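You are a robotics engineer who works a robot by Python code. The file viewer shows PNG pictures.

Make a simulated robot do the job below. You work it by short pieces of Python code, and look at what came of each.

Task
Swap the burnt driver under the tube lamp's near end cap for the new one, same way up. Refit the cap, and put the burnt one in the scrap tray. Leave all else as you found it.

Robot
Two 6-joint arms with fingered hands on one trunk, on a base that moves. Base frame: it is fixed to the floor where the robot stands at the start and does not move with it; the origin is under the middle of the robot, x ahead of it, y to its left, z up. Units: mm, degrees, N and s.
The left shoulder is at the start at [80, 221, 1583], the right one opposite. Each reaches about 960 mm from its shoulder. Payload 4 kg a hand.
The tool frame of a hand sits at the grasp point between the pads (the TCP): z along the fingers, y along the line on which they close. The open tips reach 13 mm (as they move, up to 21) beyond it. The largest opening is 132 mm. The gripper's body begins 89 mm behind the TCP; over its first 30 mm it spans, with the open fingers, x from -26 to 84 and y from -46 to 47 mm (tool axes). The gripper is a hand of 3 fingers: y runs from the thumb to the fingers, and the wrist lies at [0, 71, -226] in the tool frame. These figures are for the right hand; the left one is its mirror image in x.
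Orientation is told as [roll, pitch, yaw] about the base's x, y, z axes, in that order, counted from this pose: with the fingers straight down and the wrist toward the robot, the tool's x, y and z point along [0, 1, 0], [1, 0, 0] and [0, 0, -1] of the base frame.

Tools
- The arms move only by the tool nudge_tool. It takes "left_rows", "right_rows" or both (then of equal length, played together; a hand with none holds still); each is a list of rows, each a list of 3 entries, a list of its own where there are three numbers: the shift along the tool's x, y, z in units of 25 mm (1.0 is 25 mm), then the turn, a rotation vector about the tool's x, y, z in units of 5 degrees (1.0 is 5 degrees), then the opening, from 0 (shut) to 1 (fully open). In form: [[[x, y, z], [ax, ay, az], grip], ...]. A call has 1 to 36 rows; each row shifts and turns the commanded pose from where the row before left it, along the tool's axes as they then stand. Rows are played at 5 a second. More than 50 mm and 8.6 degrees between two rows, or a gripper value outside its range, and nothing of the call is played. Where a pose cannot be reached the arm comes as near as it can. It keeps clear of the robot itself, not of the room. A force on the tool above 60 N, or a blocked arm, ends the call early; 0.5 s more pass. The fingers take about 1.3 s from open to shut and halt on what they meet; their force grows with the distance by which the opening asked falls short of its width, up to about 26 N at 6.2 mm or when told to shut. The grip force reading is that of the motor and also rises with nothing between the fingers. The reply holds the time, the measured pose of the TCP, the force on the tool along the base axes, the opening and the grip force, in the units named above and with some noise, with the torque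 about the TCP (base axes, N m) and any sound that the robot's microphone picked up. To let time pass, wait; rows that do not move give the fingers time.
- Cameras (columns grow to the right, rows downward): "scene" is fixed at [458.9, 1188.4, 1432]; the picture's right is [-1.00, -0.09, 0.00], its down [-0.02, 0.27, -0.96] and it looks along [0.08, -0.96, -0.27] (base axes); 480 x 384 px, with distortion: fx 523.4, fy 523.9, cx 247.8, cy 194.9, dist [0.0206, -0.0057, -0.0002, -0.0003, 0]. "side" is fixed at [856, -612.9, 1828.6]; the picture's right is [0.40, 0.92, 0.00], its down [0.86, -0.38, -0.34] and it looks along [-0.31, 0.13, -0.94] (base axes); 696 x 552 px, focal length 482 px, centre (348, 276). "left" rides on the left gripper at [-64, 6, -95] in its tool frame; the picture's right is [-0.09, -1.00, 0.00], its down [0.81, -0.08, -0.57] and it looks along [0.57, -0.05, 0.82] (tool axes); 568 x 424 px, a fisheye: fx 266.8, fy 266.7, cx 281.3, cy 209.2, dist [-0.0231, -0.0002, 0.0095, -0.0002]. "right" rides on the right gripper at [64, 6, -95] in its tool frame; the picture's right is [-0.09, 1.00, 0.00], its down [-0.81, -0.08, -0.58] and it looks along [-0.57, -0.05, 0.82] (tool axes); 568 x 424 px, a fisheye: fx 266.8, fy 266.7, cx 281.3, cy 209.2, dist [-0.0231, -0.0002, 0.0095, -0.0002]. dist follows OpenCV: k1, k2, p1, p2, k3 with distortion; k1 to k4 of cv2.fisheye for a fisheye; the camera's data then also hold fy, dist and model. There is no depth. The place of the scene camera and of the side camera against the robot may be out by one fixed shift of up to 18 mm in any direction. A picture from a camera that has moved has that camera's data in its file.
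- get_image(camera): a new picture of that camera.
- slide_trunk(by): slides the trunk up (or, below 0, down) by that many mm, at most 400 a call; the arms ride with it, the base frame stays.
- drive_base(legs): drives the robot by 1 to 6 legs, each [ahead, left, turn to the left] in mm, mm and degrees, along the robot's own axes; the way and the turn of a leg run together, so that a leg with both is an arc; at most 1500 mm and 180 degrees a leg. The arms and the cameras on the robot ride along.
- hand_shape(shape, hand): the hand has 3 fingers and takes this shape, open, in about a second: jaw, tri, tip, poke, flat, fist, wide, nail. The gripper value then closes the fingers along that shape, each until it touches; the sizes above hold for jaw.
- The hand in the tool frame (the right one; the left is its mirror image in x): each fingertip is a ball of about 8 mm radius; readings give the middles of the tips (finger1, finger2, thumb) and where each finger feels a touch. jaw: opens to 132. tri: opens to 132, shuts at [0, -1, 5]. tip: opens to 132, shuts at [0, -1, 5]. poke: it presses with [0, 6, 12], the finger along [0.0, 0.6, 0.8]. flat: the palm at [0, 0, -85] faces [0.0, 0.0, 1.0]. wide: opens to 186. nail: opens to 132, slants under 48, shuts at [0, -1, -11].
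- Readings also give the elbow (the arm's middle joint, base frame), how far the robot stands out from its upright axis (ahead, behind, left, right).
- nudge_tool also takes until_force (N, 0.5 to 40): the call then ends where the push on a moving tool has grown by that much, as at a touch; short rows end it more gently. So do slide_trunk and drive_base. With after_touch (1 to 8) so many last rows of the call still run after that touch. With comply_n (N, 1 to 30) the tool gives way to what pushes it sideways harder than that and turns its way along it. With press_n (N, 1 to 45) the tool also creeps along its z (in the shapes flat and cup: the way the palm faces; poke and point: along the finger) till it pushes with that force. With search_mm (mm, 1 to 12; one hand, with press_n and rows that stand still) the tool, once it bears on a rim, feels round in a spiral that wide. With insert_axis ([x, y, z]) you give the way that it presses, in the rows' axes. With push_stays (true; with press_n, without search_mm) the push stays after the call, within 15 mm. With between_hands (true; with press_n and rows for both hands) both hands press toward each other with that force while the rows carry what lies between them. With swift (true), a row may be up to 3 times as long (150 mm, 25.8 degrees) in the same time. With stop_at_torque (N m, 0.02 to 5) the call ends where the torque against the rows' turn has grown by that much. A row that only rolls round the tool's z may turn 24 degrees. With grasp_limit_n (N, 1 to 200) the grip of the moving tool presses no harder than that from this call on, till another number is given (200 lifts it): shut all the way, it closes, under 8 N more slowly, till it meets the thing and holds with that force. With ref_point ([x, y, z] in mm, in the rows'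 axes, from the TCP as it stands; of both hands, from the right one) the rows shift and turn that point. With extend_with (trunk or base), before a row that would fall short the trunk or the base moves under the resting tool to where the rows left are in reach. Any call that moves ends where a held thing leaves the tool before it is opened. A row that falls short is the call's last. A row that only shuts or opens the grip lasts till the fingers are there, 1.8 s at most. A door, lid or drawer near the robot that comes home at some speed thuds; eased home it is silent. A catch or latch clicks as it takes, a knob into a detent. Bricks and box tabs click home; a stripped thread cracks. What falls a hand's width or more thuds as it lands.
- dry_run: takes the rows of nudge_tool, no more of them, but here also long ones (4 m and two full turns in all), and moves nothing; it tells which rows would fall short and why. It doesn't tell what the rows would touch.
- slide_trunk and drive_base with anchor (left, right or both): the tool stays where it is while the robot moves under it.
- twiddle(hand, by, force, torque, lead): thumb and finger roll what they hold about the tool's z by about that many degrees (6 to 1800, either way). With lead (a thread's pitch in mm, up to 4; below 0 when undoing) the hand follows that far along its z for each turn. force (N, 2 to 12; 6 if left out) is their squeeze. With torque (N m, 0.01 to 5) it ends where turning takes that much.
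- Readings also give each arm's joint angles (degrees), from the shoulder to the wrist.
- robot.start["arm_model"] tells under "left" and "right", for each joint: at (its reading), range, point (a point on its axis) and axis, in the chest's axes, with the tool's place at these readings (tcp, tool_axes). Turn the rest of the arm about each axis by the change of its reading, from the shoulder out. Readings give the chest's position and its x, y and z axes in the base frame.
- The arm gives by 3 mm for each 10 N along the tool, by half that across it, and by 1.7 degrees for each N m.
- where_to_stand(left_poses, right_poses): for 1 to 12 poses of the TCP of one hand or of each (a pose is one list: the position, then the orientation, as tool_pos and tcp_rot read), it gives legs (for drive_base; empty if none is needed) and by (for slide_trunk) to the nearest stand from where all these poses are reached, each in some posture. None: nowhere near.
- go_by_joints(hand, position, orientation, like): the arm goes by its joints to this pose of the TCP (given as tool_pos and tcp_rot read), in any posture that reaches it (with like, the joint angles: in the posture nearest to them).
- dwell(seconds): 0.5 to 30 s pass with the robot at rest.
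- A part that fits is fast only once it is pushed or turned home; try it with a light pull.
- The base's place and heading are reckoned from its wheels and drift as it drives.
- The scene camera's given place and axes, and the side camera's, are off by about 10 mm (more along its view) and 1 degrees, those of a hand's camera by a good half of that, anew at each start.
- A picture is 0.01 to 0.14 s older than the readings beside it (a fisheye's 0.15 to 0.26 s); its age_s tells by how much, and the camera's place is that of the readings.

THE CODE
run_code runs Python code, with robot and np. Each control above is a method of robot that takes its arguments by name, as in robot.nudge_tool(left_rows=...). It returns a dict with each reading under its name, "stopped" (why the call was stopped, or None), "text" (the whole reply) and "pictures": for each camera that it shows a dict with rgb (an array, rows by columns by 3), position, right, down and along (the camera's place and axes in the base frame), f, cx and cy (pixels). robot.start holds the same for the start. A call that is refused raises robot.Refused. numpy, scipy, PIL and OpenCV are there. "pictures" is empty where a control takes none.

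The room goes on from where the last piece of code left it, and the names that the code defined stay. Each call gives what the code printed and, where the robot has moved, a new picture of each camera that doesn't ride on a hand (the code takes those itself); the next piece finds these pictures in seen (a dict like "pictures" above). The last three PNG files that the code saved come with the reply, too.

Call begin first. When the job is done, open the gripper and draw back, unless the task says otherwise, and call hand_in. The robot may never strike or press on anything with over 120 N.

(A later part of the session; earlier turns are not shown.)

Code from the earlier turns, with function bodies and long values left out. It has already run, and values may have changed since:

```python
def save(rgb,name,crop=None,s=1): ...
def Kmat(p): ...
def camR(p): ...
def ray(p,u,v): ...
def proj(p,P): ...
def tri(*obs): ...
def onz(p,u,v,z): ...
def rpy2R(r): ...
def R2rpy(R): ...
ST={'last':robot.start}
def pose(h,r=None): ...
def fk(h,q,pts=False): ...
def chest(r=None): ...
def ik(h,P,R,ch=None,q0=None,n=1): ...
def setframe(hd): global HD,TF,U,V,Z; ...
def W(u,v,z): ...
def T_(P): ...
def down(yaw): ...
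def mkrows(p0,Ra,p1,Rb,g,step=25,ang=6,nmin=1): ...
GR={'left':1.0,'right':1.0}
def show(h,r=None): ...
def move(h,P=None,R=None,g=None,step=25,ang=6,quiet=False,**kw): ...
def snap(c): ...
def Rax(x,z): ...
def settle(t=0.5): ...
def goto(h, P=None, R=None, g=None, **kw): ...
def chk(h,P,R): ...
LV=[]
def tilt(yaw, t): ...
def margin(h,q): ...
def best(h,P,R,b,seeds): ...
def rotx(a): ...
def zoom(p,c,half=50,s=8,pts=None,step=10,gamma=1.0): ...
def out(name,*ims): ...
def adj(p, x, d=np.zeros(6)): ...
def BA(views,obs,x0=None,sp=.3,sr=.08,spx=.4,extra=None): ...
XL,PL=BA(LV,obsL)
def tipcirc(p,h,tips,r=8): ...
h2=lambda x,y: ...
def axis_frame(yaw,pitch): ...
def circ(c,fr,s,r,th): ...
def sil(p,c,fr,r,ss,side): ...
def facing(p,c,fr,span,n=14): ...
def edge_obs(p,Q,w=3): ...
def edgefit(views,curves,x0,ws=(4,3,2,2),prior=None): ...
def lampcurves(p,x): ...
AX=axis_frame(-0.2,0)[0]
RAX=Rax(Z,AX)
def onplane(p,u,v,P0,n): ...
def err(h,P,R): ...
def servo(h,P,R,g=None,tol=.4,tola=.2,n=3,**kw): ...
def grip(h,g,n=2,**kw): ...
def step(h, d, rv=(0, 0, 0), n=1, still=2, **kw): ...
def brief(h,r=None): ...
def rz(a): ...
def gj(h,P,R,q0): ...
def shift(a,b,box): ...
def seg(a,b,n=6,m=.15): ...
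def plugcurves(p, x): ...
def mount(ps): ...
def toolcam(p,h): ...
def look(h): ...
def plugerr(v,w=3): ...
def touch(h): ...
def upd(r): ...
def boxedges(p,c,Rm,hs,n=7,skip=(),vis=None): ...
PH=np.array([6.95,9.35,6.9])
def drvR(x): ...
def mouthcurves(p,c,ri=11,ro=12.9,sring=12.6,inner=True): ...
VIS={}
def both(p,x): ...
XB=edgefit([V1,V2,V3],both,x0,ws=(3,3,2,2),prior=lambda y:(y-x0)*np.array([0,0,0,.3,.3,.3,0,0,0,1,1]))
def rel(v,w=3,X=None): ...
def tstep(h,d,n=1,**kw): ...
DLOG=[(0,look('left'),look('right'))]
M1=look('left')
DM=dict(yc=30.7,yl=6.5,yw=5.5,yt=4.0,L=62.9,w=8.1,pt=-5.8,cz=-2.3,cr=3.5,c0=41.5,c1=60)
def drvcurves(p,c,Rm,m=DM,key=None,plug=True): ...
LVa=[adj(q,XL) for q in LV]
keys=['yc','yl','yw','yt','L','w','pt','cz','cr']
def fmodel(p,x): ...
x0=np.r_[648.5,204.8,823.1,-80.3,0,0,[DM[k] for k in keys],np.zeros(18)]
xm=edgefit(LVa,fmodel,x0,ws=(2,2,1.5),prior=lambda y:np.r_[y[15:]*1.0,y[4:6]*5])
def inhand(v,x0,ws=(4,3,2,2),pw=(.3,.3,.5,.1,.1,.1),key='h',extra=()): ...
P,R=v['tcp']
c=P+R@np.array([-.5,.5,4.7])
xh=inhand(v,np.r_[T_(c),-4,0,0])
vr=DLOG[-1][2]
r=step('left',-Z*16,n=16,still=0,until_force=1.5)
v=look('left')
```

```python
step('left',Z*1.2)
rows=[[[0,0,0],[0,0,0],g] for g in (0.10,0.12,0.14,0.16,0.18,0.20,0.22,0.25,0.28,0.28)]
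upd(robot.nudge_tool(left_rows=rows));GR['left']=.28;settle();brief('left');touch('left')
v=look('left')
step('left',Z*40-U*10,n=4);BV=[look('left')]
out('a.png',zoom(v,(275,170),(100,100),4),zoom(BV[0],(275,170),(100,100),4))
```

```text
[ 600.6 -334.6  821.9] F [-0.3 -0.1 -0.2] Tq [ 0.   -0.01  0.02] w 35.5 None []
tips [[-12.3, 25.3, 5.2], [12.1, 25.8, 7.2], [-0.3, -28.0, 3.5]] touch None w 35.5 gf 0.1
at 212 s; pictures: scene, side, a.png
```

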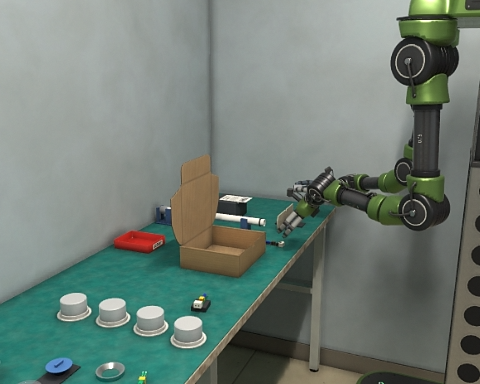

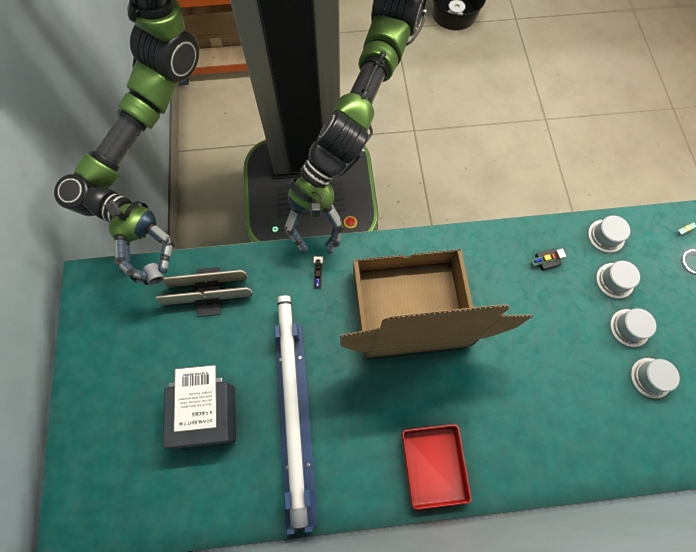

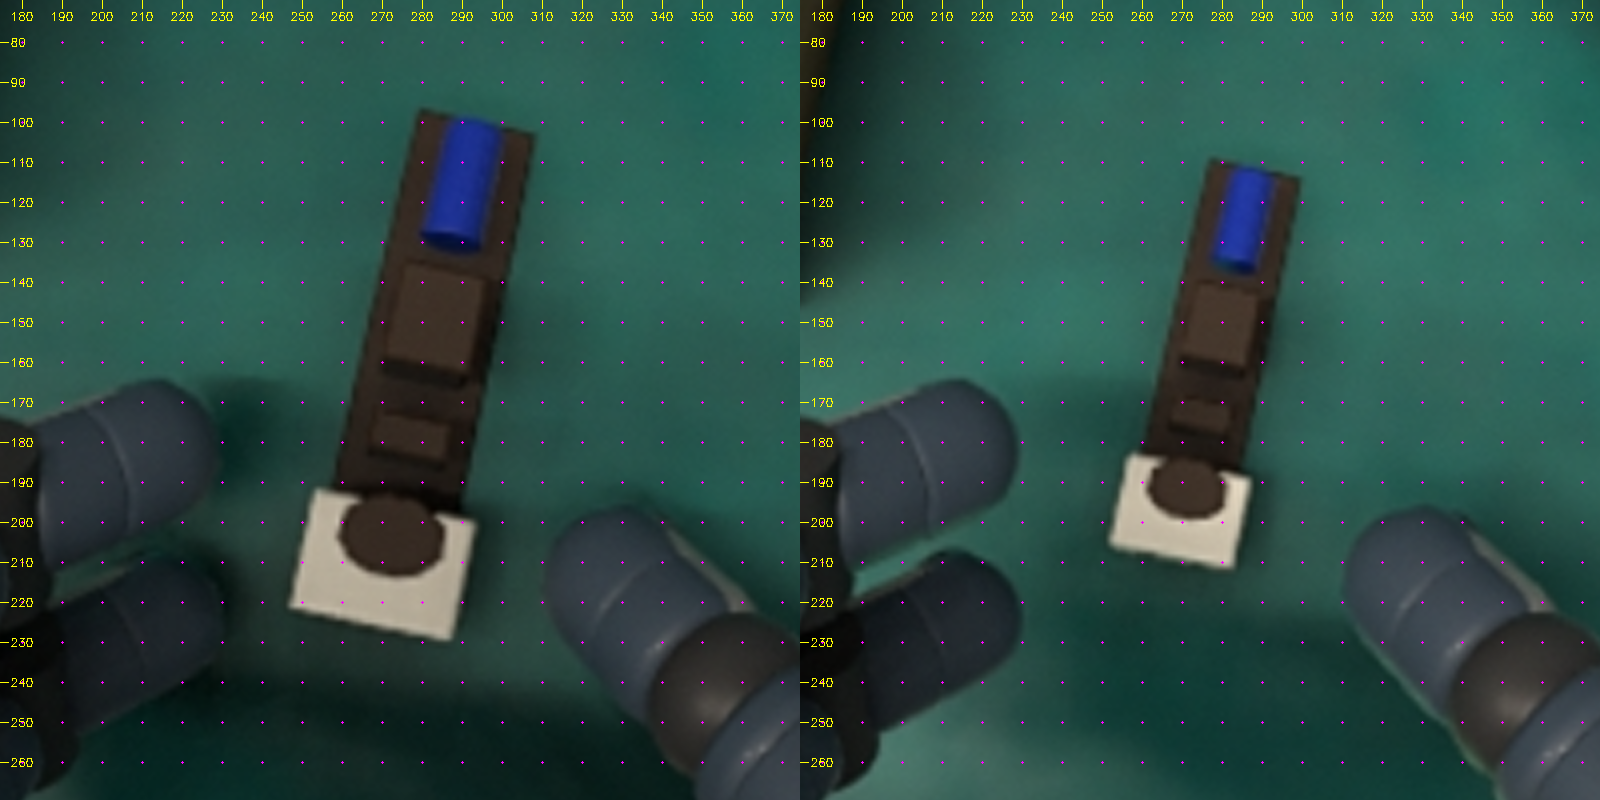

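```python
goto('left',W(570,-411,850),tilt(90,58),step=15);M2=look('left')
goto('left',W(640,-411,850),tilt(90,55),step=15);M3=look('left')
MO=W(*XB[6:9])
out('a.png',zoom(M2,proj(M2,MO),28,10,gamma=.8),zoom(M3,proj(M3,MO),35,8,gamma=.8),zoom(M1,proj(M1,MO),28,10,gamma=.8))
```

```text
left t 214.5 uvz [ 571.   -410.99  850.2 ] rpy [-58.    0.1  72.4] F(uvz) [-0.31  0.32 -0.5 ] Tq [-0.01  0.03  0.  ] w 35.5 gf 0.1 q [-46.4 -12.9   0.   96.1  -6.2 -17.  118.6] STOP: None
left t 217.1 uvz [ 639.4  -409.33  850.3 ] rpy [-54.9  -0.3  72.3] F(uvz) [0.04 0.54 0.1 ] Tq [ 0.03 -0.02  0.02] w 35.5 gf 0.0 q [-37.1  -4.9   0.   90.4  19.3 -23.1  92.6] STOP: None
at 218 s; pictures: scene, side, a.png
```

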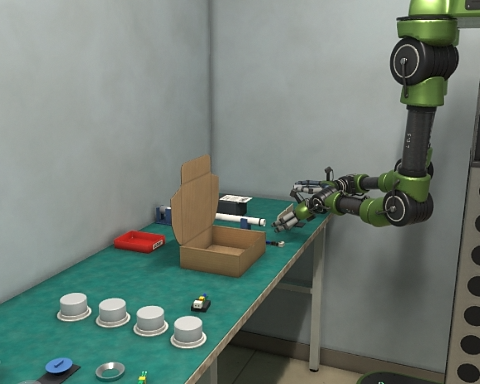

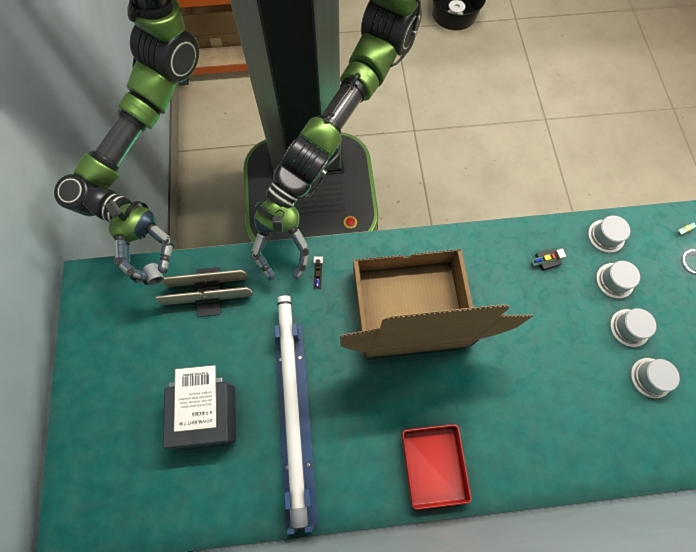

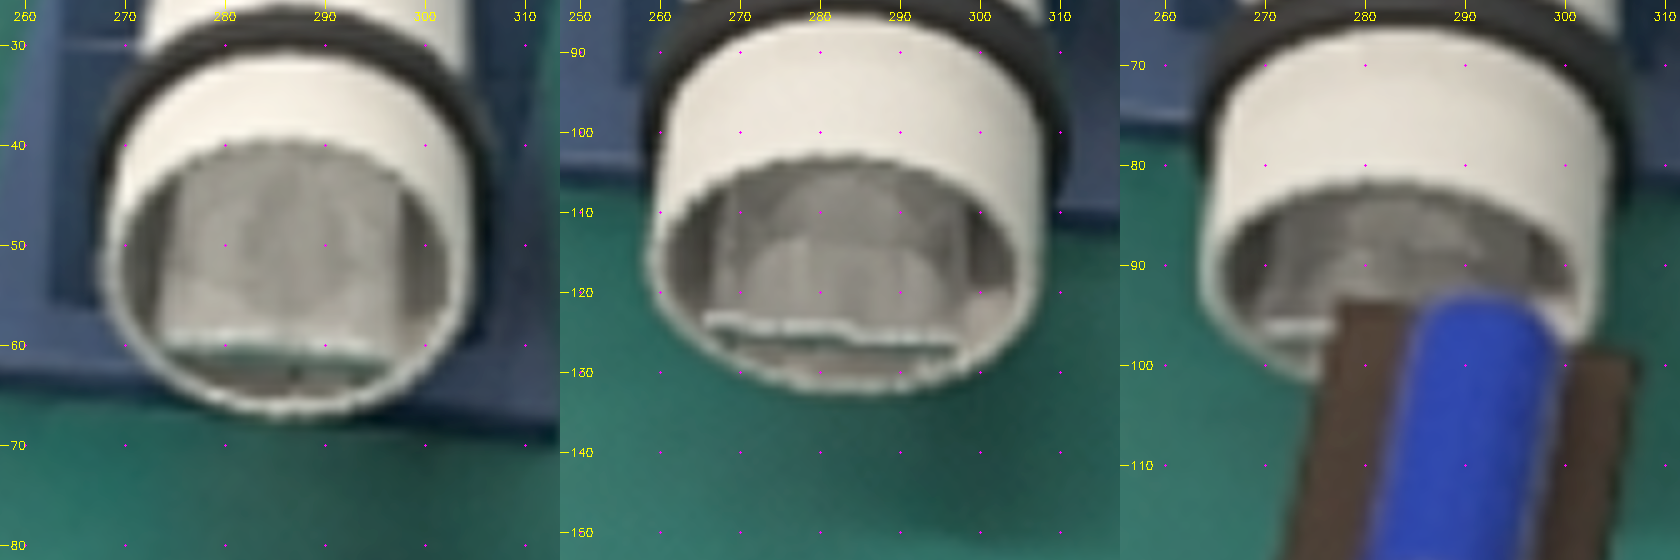

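```python
REFR=look('right')
step('left',-U*50+Z*50,n=4)
P,R=W(520,-150,930),tilt(85,45)
if chk('left',P,R): goto('left',P,R)
P,R=W(590,-620,940),rz(12)@RAX
if chk('right',P,R): goto('right',P,R)
print(ST['last']['stands out'],ST['last']['robot x, y, heading'])
```

```text
left hand would fall short: row 6 (row 6: the arm would meet the robot's body; short by 18.0 mm and 1.0 degrees; the last pose is in reach with the trunk moved by 150.0 mm; with extend_with the robot looks for a place from which the rows are in reach)
left fingertips at the last pose, as now bent (base frame): [[471.0, -282.0, 934.0], [456.0, -275.0, 917.0], [441.0, -328.0, 927.0]]
right t 221.0 uvz [ 589.62 -619.51  940.4 ] rpy [ 90.2   0.  -95.6] F(uvz) [-0.51 -0.37  0.  ] Tq [ 0.02  0.02 -0.01] w 22.7 gf 18.5 q [ 38.5 -15.5   0.   93.   90.  -90.8 -12.7] STOP: None
[515.0, 290.0, 322.0, 443.0] [-11.6, -362.2, -18.0]
at 221 s; pictures: scene, side
```

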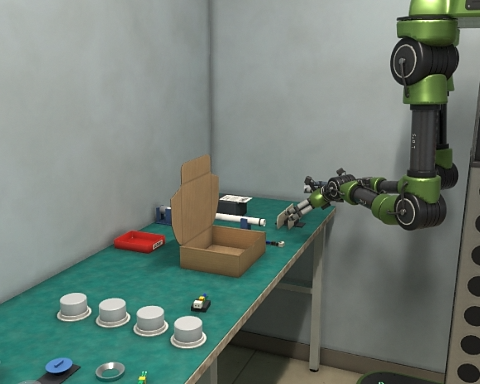

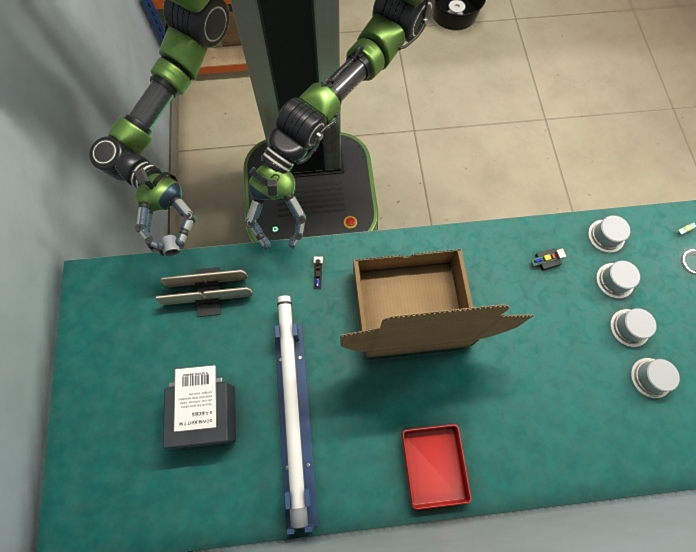

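```python
HOME=ST['last']['robot x, y, heading']
pl_,pr_=T_(pose('left')[0]),T_(pose('right')[0]);assert pl_[0]<540 and pl_[2]>920 and pr_[0]<650 and pr_[2]>920
r=upd(robot.drive_base(legs=[[25,680,0]]));print(r['stopped'],r['robot x, y, heading'],T_(r['chest position']));settle();show('left');show('right')
for P,R in [(W(600,330,930),tilt(45,45)),(W(645,240,880),tilt(10,45))]:
    print(ik('left',P,R)[0].round(0),ik('left',P,R)[1])
```

```text
Traceback (most recent call last):
  File "code51", line 3, in <module>
    pl_,pr_=T_(pose('left')[0]),T_(pose('right')[0]);assert pl_[0]<540 and pl_[2]>920 and pr_[0]<650 and pr_[2]>920
                                                            ^^^^^^^^^^^^^^^^^^^^^^^^^^^^^^^^^^^^^^^^^^^^^^^^^^^^^^^
AssertionError
at 221 s; pictures: none, as the robot has not moved
```

```python
P,R=W(580,-330,935),tilt(80,45)
if chk('left',P,R):
    goto('left',P,R)
    r=upd(robot.drive_base(legs=[[25,680,0]]));print(r['stopped'],r['robot x, y, heading'],T_(r['chest position']));settle();show('left');show('right')
    for P,R in [(W(600,330,930),tilt(45,45)),(W(645,240,880),tilt(10,45))]:
        q,e=ik('left',P,R);print(q.round(0),e)
```

```text
left t 222.9 uvz [ 578.28 -330.41  933.7 ] rpy [-45.1   0.   62.6] F(uvz) [-0.81  0.58  0.2 ] Tq [-0.03 -0.02  0.01] w 35.5 gf 0.0 q [-22.  -16.3   0.  119.6  36.8 -58.3  78.7] STOP: None
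None [225.8, 276.9, -18.6] [ 133.14  329.69 1422.2 ]
left t 227.2 uvz [611.36 347.11 934.2 ] rpy [-45.1   0.   62.2] F(uvz) [ 0.54  0.28 -0.7 ] Tq [0.01 0.   0.01] w 35.5 gf 0.0 q [-22.  -16.3   0.  119.6  36.8 -58.2  78.7] STOP: None
right t 227.2 uvz [619.32  57.77 939.2 ] rpy [ 90.1   0.  -96. ] F(uvz) [-0.17 -0.47  0.1 ] Tq [ 0.   -0.01 -0.04] w 22.7 gf 18.2 q [ 38.5 -15.5   0.   93.   90.  -90.8 -12.7] STOP: None
[-10.  -8.   0. 111.  57. -93.  47.] 2.1158441152308323e-13
[ -16.   18.    0.   71.   55. -109.   20.] 2.4023121867390485e-12
at 227 s; pictures: scene, side
```

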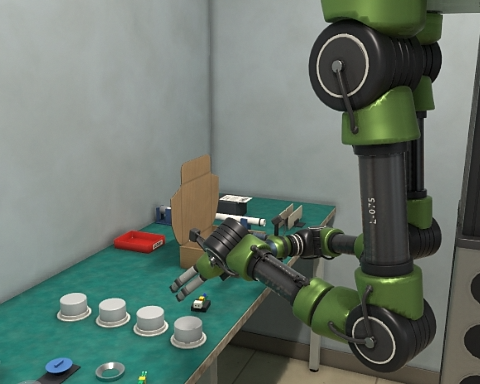

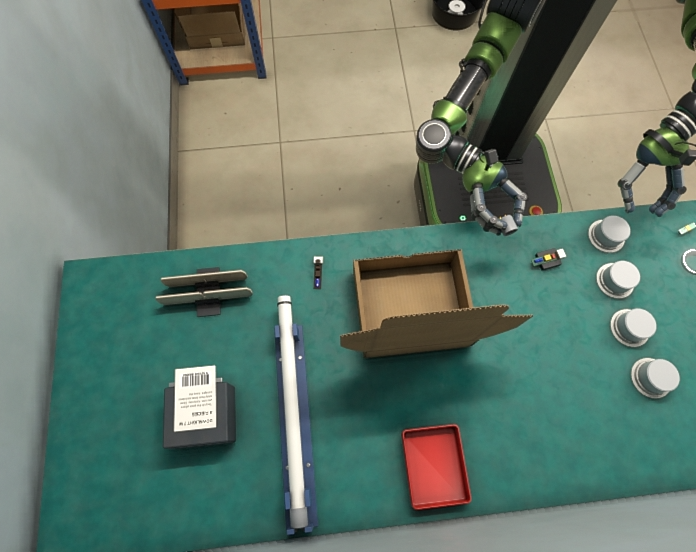

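```python
NV=[]
for P,R in [(W(620,260,900),tilt(40,45)),(W(640,255,885),tilt(10,45))]:
    if chk('left',P,R): goto('left',P,R,step=15,ang=4);NV.append(look('left'))
vr=look('right')
c=W(648.4,204.7,823)
x0=np.array([648.4,204.7,823,-80.3,0,0])
out('a.png',*[zoom(v,proj(v,c-V*20),70,5,np.vstack([proj(v,C) for C in drvcurves(v,W(*x0[:3]),drvR(x0),DM,'n')]),gamma=.8) for v in NV]);save(vr['rgb'],'b.png',None,2)
```

```text
left t 230.3 uvz [620.69 259.84 899.5 ] rpy [-44.8   0.   22.3] F(uvz) [0.13 0.25 0.2 ] Tq [-0.    0.04 -0.01] w 35.6 gf 0.0 q [-18.3  -0.6   0.   99.2  56.  -87.2  45. ] STOP: None
left t 233.4 uvz [640.67 255.37 885.8 ] rpy [-45.3   0.   -7.6] F(uvz) [ 0.24 -0.76  0.1 ] Tq [0.02 0.02 0.02] w 35.6 gf 0.0 q [ -14.3   15.9    0.    76.    55.5 -111.5   20.1] STOP: None
at 234 s; pictures: scene, side, a.png, b.png
```

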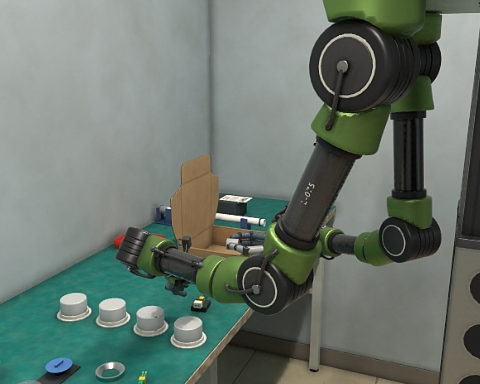

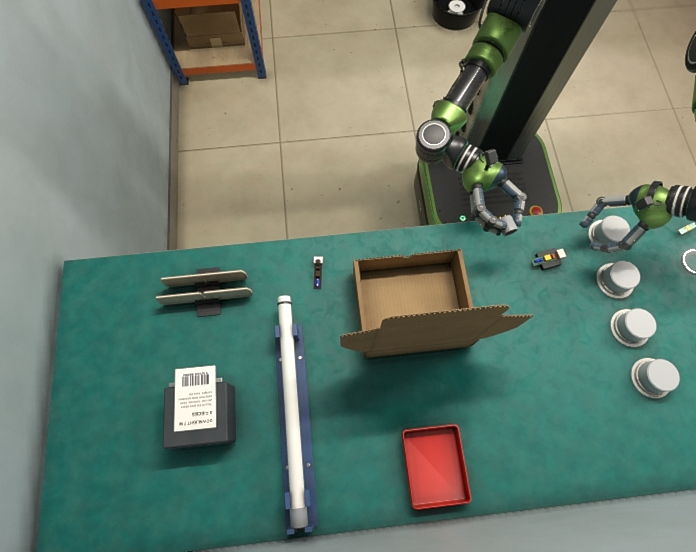

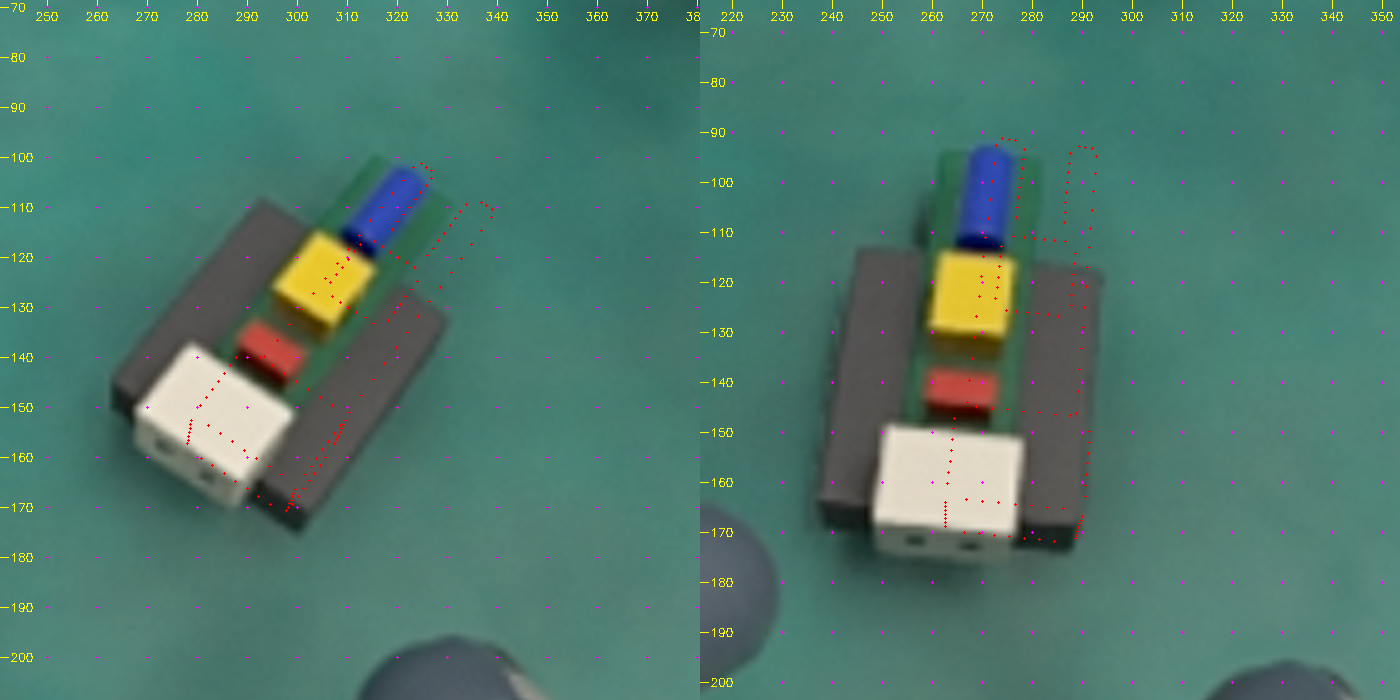

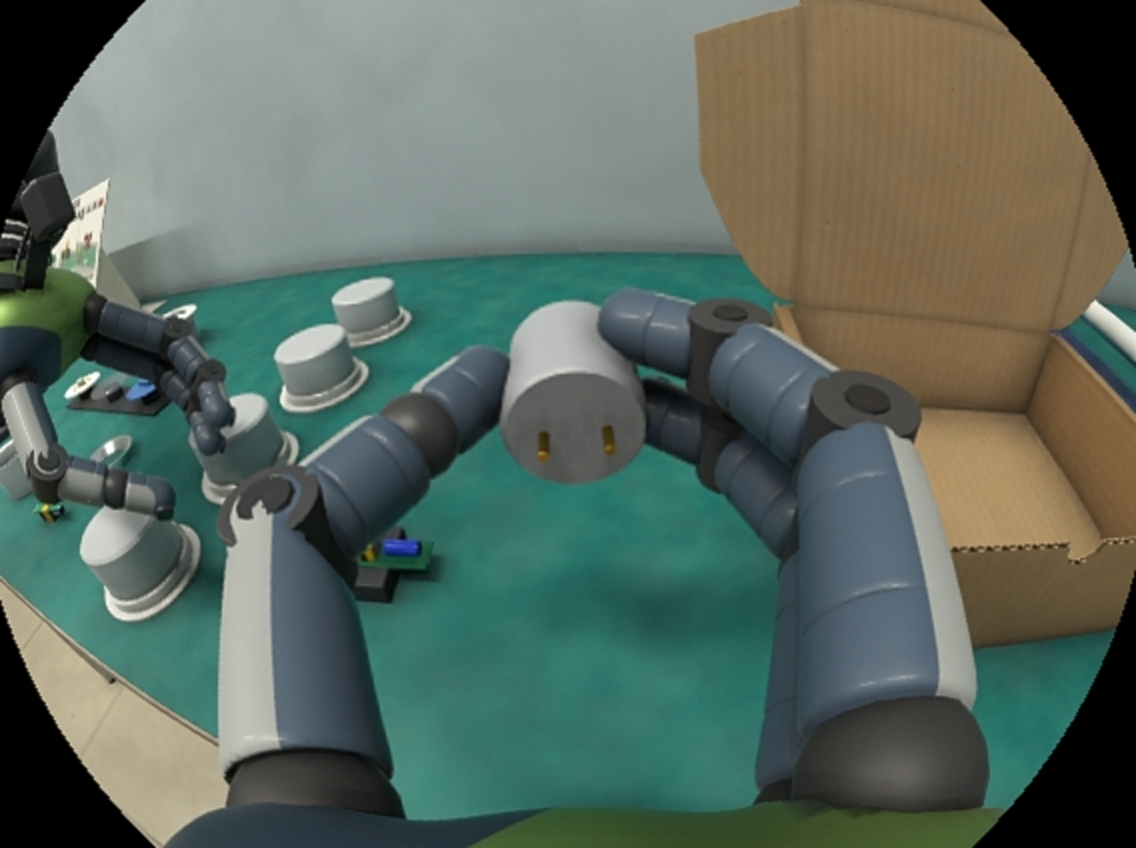

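```python
c=T_(onz(NV[1],263.3,159,830));x0=np.array([c[0],c[1],823,-80.3,0,0]);print(x0)
VIS.clear()
XN=inhand(NV[1],x0,pw=(.1,.1,1,.1,10,10),key='n',extra=[NV[0]])
def relN(v,pw=(1,1,3,1,30,30)):
    x=inhand(v,XN,ws=(4,2,2),pw=pw,key='n');P,R=v['tcp'];return R.T@(W(*x[:3])-P),x
RN=tilt(XN[3]+90,45)
cN=W(*XN[:3])
goto('left',cN-RN@np.array([0,1,28]),RN,step=10)
v=look('left');e,x=relN(v);print('plug in tool',e)
out('a.png',zoom(v,proj(v,cN-V*20),75,5,np.vstack([proj(v,C) for C in drvcurves(v,W(*x[:3]),drvR(x),DM,'n')]),gamma=.8))
Q,e_=tri((LVa[0],78,163),(LVa[1],70.5,57));print('downlight top',T_(Q),e_)
```

```text
[656.83 210.24 823.   -80.3    0.     0.  ]
n 168 med 0.16 x [656.62 211.13 824.71 -80.89   0.02  -0.  ]
left t 236.4 uvz [652.92 229.67 844.  ] rpy [-44.7  -0.3  -8.5] F(uvz) [0.48 0.15 0.5 ] Tq [-0.01  0.03  0.  ] w 35.6 gf 0.2 q [ -16.9   20.8    0.    62.2   52.8 -105.    13.6] STOP: None
n 116 med 0.18 x [657.24 209.27 822.95 -80.88   0.02  -0.  ]
plug in tool [ 0.15  0.94 29.76]
downlight top [616.37 318.24 855.41] [0.03 0.03]
at 237 s; pictures: scene, side, a.png
```

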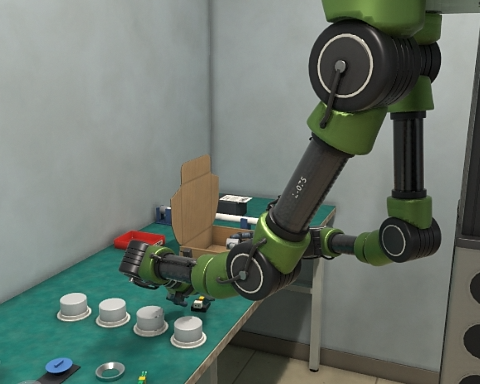

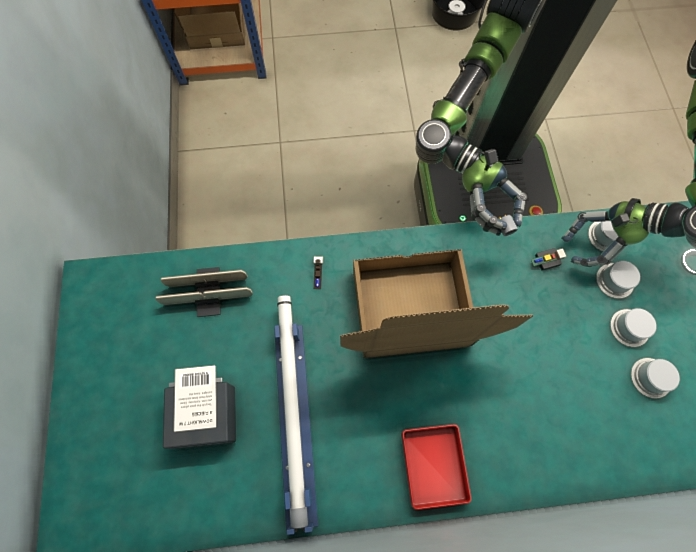

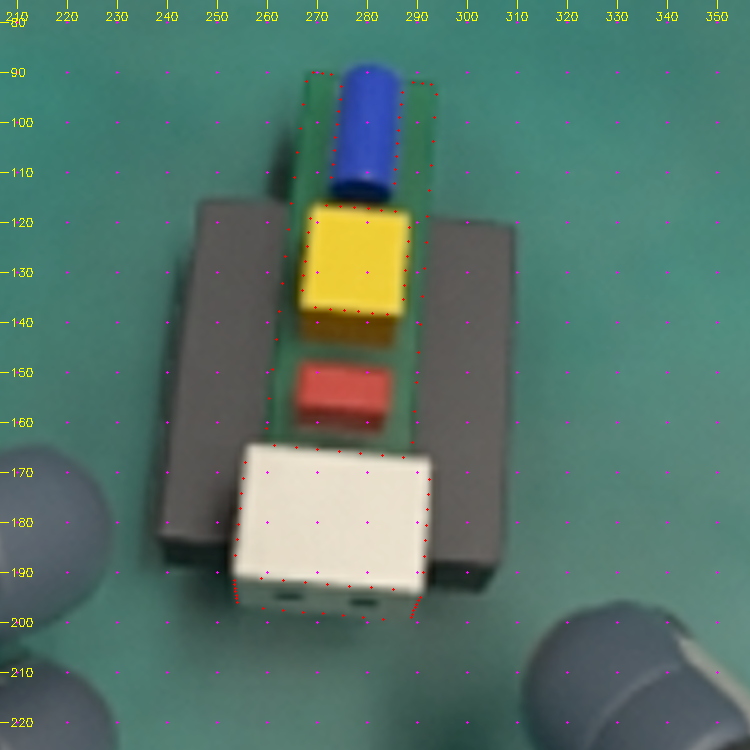

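```python
TG=np.array([0.5,1.0,5.5])
tstep('left',e-TG-[0,0,9],n=4,until_force=3);brief('left');v=look('left');e,x=relN(v);print('plug in tool',e)
tstep('left',e-TG,n=4,until_force=2);brief('left');v=look('left');e,x=relN(v);print('plug in tool',e);touch('left')
vr=look('right')
out('a.png',zoom(v,(275,165),(80,85),5,np.vstack([proj(v,C) for C in drvcurves(v,W(*x[:3]),drvR(x),DM,'n')]),gamma=.8),zoom(vr,(110,240),(80,85),4))
```

```text
[653.9 219.6 834.5] F [ 0.3  0.2 -0.1] Tq [-0.01  0.01  0.02] w 35.6 None []
n 120 med 0.2 x [657.28 209.15 823.73 -81.01   0.02  -0.  ]
plug in tool [-0.01  1.42 15.31]
[655.6 212.3 828.1] F [-0.2 -0.3  0.1] Tq [-0.02 -0.02 -0.01] w 35.6 None []
n 116 med 0.23 x [657.04 208.7  823.28 -80.86   0.02  -0.  ]
plug in tool [0.59 0.85 6.07]
tips [[-12.3, 25.3, 5.2], [12.1, 25.8, 7.2], [-0.3, -28.0, 3.5]] touch None w 35.6 gf 0.1
at 241 s; pictures: scene, side, a.png
```

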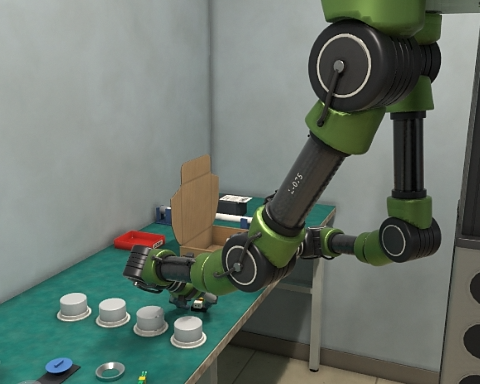

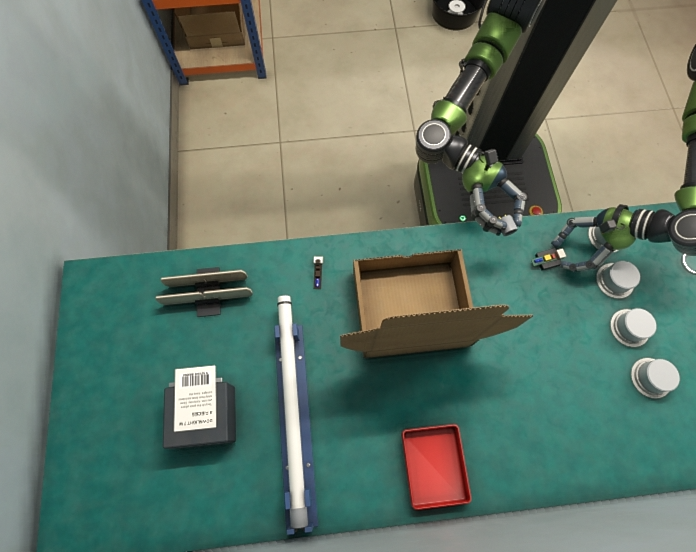

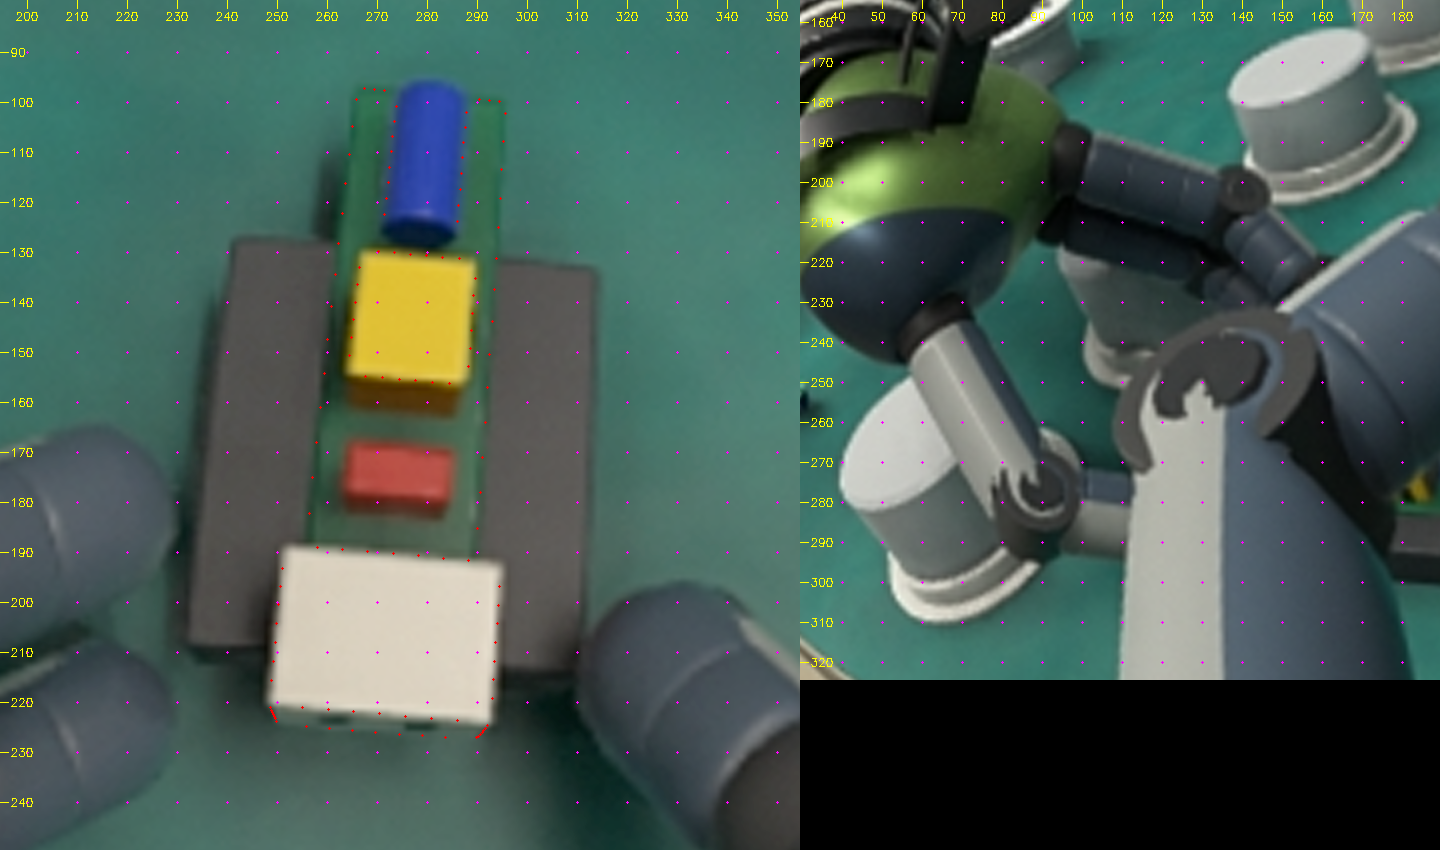

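```python
grip('left',0,6,grasp_limit_n=6);brief('left');touch('left');v0=look('left')
step('left',Z*4,n=2);brief('left');touch('left');v1=look('left')
step('left',Z*16,n=4);brief('left');touch('left');v2=look('left')
out('a.png',*[zoom(v,(275,165),(60,85),4,gamma=.8) for v in (v0,v1,v2)])
```

```text
[655.4 212.4 828. ] F [0.  0.1 0.4] Tq [ 0.02 -0.02  0.03] w 17.6 None []
tips [[-11.8, 11.8, 4.5], [11.8, 20.1, 6.7], [-0.8, -19.7, 3.2]] touch [[-9.7, 6.5, 7.6], [7.2, 18.3, 15.0], [3.6, -18.5, 11.9]] w 17.6 gf 6.5
[656.1 212.4 832.3] F [ 0.5 -0.4 -0.1] Tq [ 0.05  0.05 -0.02] w 17.6 None []
tips [[-11.8, 11.8, 4.5], [11.8, 20.1, 6.7], [-0.8, -19.7, 3.2]] touch [[-9.2, 5.4, 7.1], [6.8, 17.8, 14.6], [3.7, -18.7, 11.7]] w 17.6 gf 6.1
[655.9 211.6 845.8] F [-0.1  0.2 -0.5] Tq [ 0.05 -0.03 -0.01] w 17.5 None []
tips [[-11.8, 11.8, 4.5], [11.8, 20.1, 6.7], [-0.8, -19.7, 3.2]] touch [[-9.5, 6.1, 6.7], [7.6, 18.3, 15.1], [3.0, -18.7, 10.8]] w 17.5 gf 6.0
at 247 s; pictures: scene, side, a.png
```

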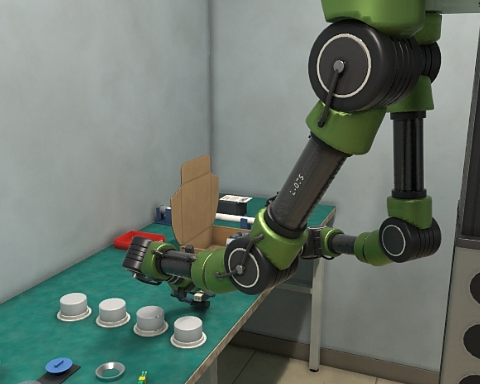

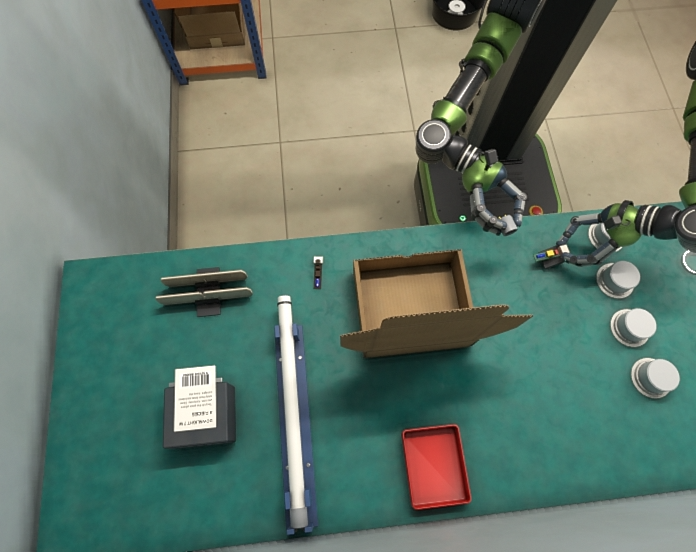

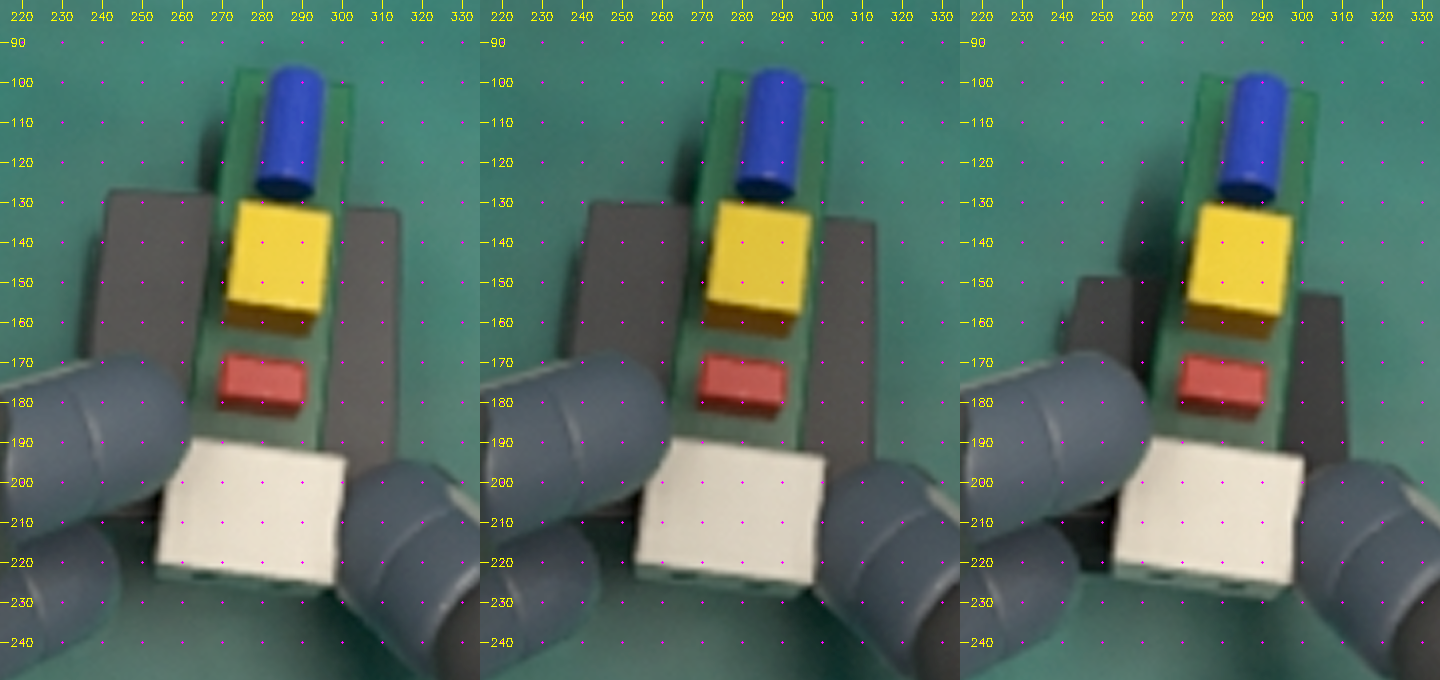

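```python
step('left',-Z*14,n=7);brief('left');touch('left')
step('left',-Z*6,n=6,until_force=2);brief('left');touch('left');v0=look('left')
rows=[[[0,0,0],[0,0,0],g] for g in (0.12,0.14,0.16,0.18,0.20,0.22,0.25,0.28,0.28)]
upd(robot.nudge_tool(left_rows=rows));GR['left']=.28;v1=look('left');brief('left');touch('left')
e,x=relN(v1,pw=(.2,.2,3,.1,30,30));print(e)
out('a.png',*[zoom(v,(275,165),(70,85),5,gamma=.7) for v in (v0,v1)])
```

```text
[657.2 213.  834.2] F [0.2 0.6 0.7] Tq [-0.   -0.03  0.05] w 16.4 None []
tips [[-11.8, 11.8, 4.5], [12.3, 15.3, 5.7], [0.5, -18.0, 4.2]] touch [[-8.5, 7.3, 6.3], [11.3, 9.6, 8.8], [0.1, -10.6, 4.1]] w 16.4 gf 5.2
[654.1 211.9 831.8] F [0.4 0.2 0.5] Tq [0.01 0.   0.  ] w 15.3 stopped in row 4 (left hand): the force on the tool changed by as much as was asked; the commanded pose now lies on the row's line, as far along as the tool got []
tips [[-12.0, 9.1, 3.8], [12.3, 15.3, 5.7], [0.2, -16.3, 3.2]] touch [[-5.9, 8.2, 9.0], [8.5, 9.9, 8.4], [0.2, -8.6, 5.6]] w 15.3 gf 6.2
[654.1 211.8 832. ] F [ 0.1 -0.2  0.3] Tq [ 0.01 -0.01  0.  ] w 36.4 None []
tips [[-11.5, 26.0, 5.1], [11.3, 26.0, 5.1], [0.6, -27.9, 3.8]] touch None w 36.4 gf 0.1
n 60 med 0.49 x [655.96 208.52 823.29 -82.33   0.02  -0.  ]
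[3.63 1.29 8.68]
at 254 s; pictures: scene, side, a.png
```

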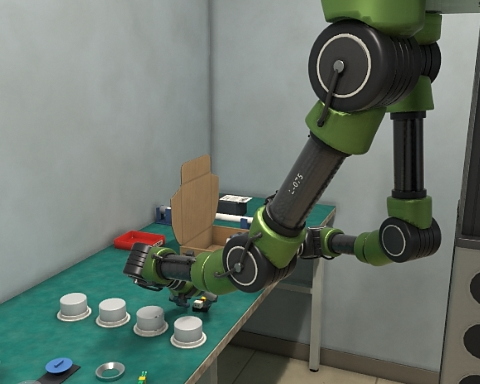

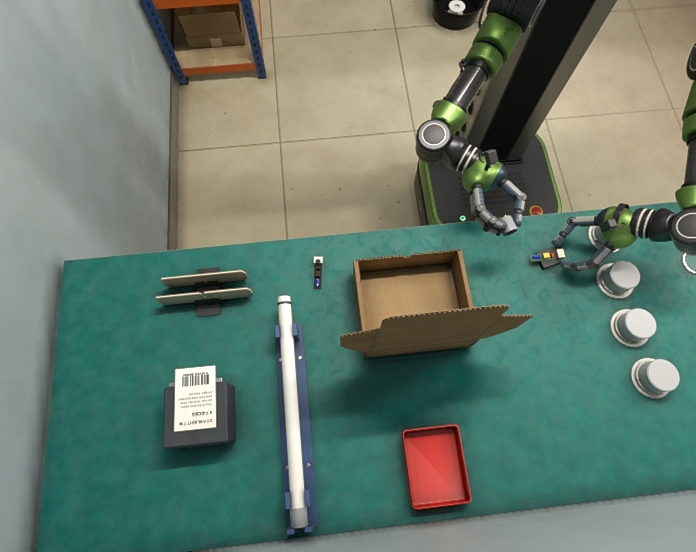

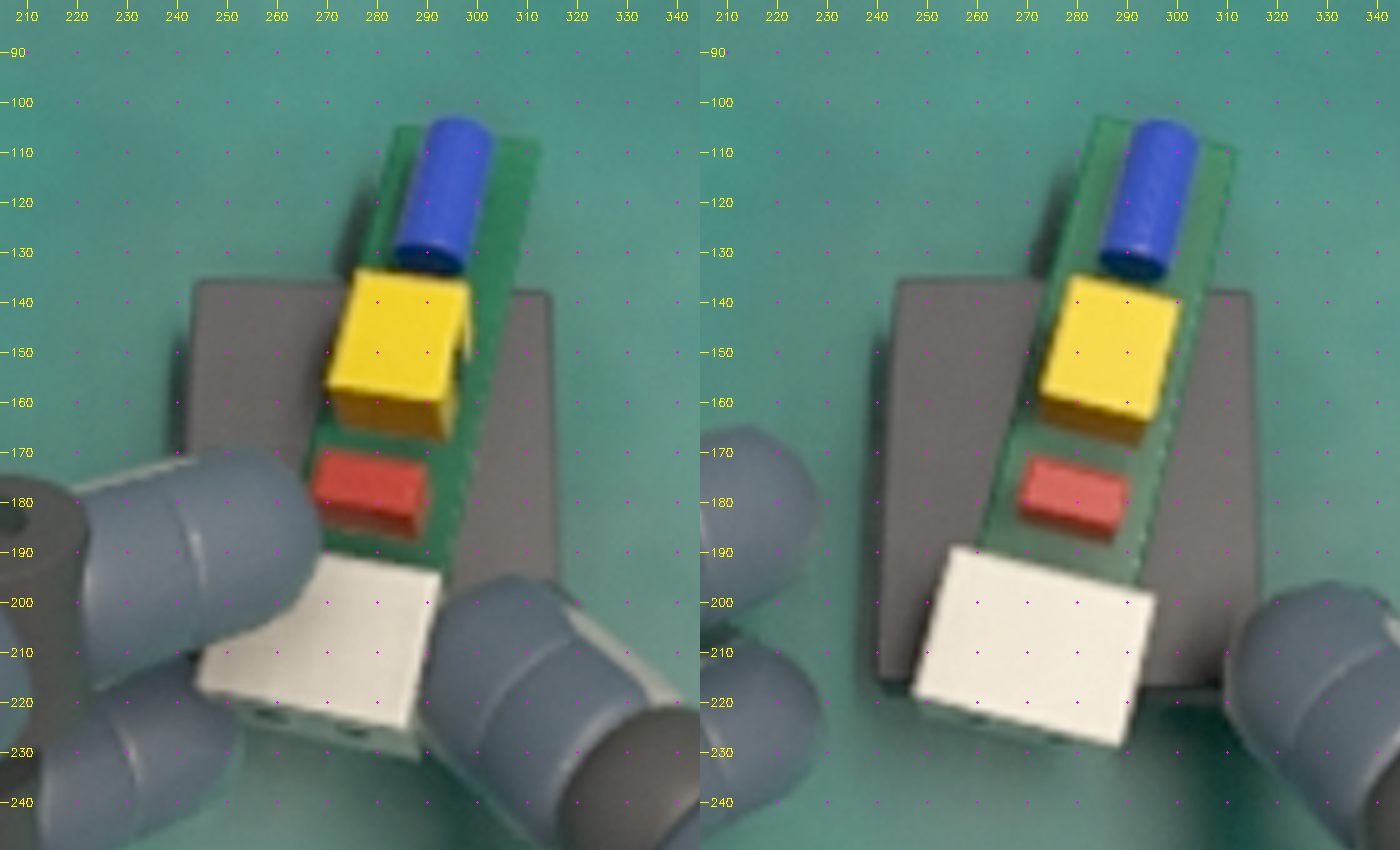

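```python
step('left',Z*30,n=4);v2=look('left')
VIS.clear()
c=T_(onz(v1,272.2,208.6,830));XN=inhand(v1,[c[0],c[1],823,-90,0,0],ws=(5,3,2,2),pw=(.1,.1,1,.1,10,10),key='n',extra=[v2])
out('a.png',*[zoom(v,(275,175),(70,85),5,np.vstack([proj(v,C) for C in drvcurves(v,W(*XN[:3]),drvR(XN),DM,'n')]),gamma=.7) for v in (v1,v2)])
Rd=drvR(XN)
for uv in [(240,215.4),(317.5,217),(243.6,135.6),(314.8,138)]:
    Q=onz(v1,*uv,816);print(T_(Q),Rd.T@(Q-W(*XN[:3])))
```

```text
n 178 med 0.31 x [655.67 207.33 818.97 -90.38   2.69   0.  ]
[669.86 213.   816.  ] [-5.9  14.16 -2.7 ]
[632.41 204.49 816.  ] [  2.85 -23.23  -3.11]
[679.64 171.22 816.  ] [35.76 24.21 -4.66]
[642.36 162.63 816.  ] [ 44.59 -13.02  -5.07]
at 256 s; pictures: scene, side, a.png
```

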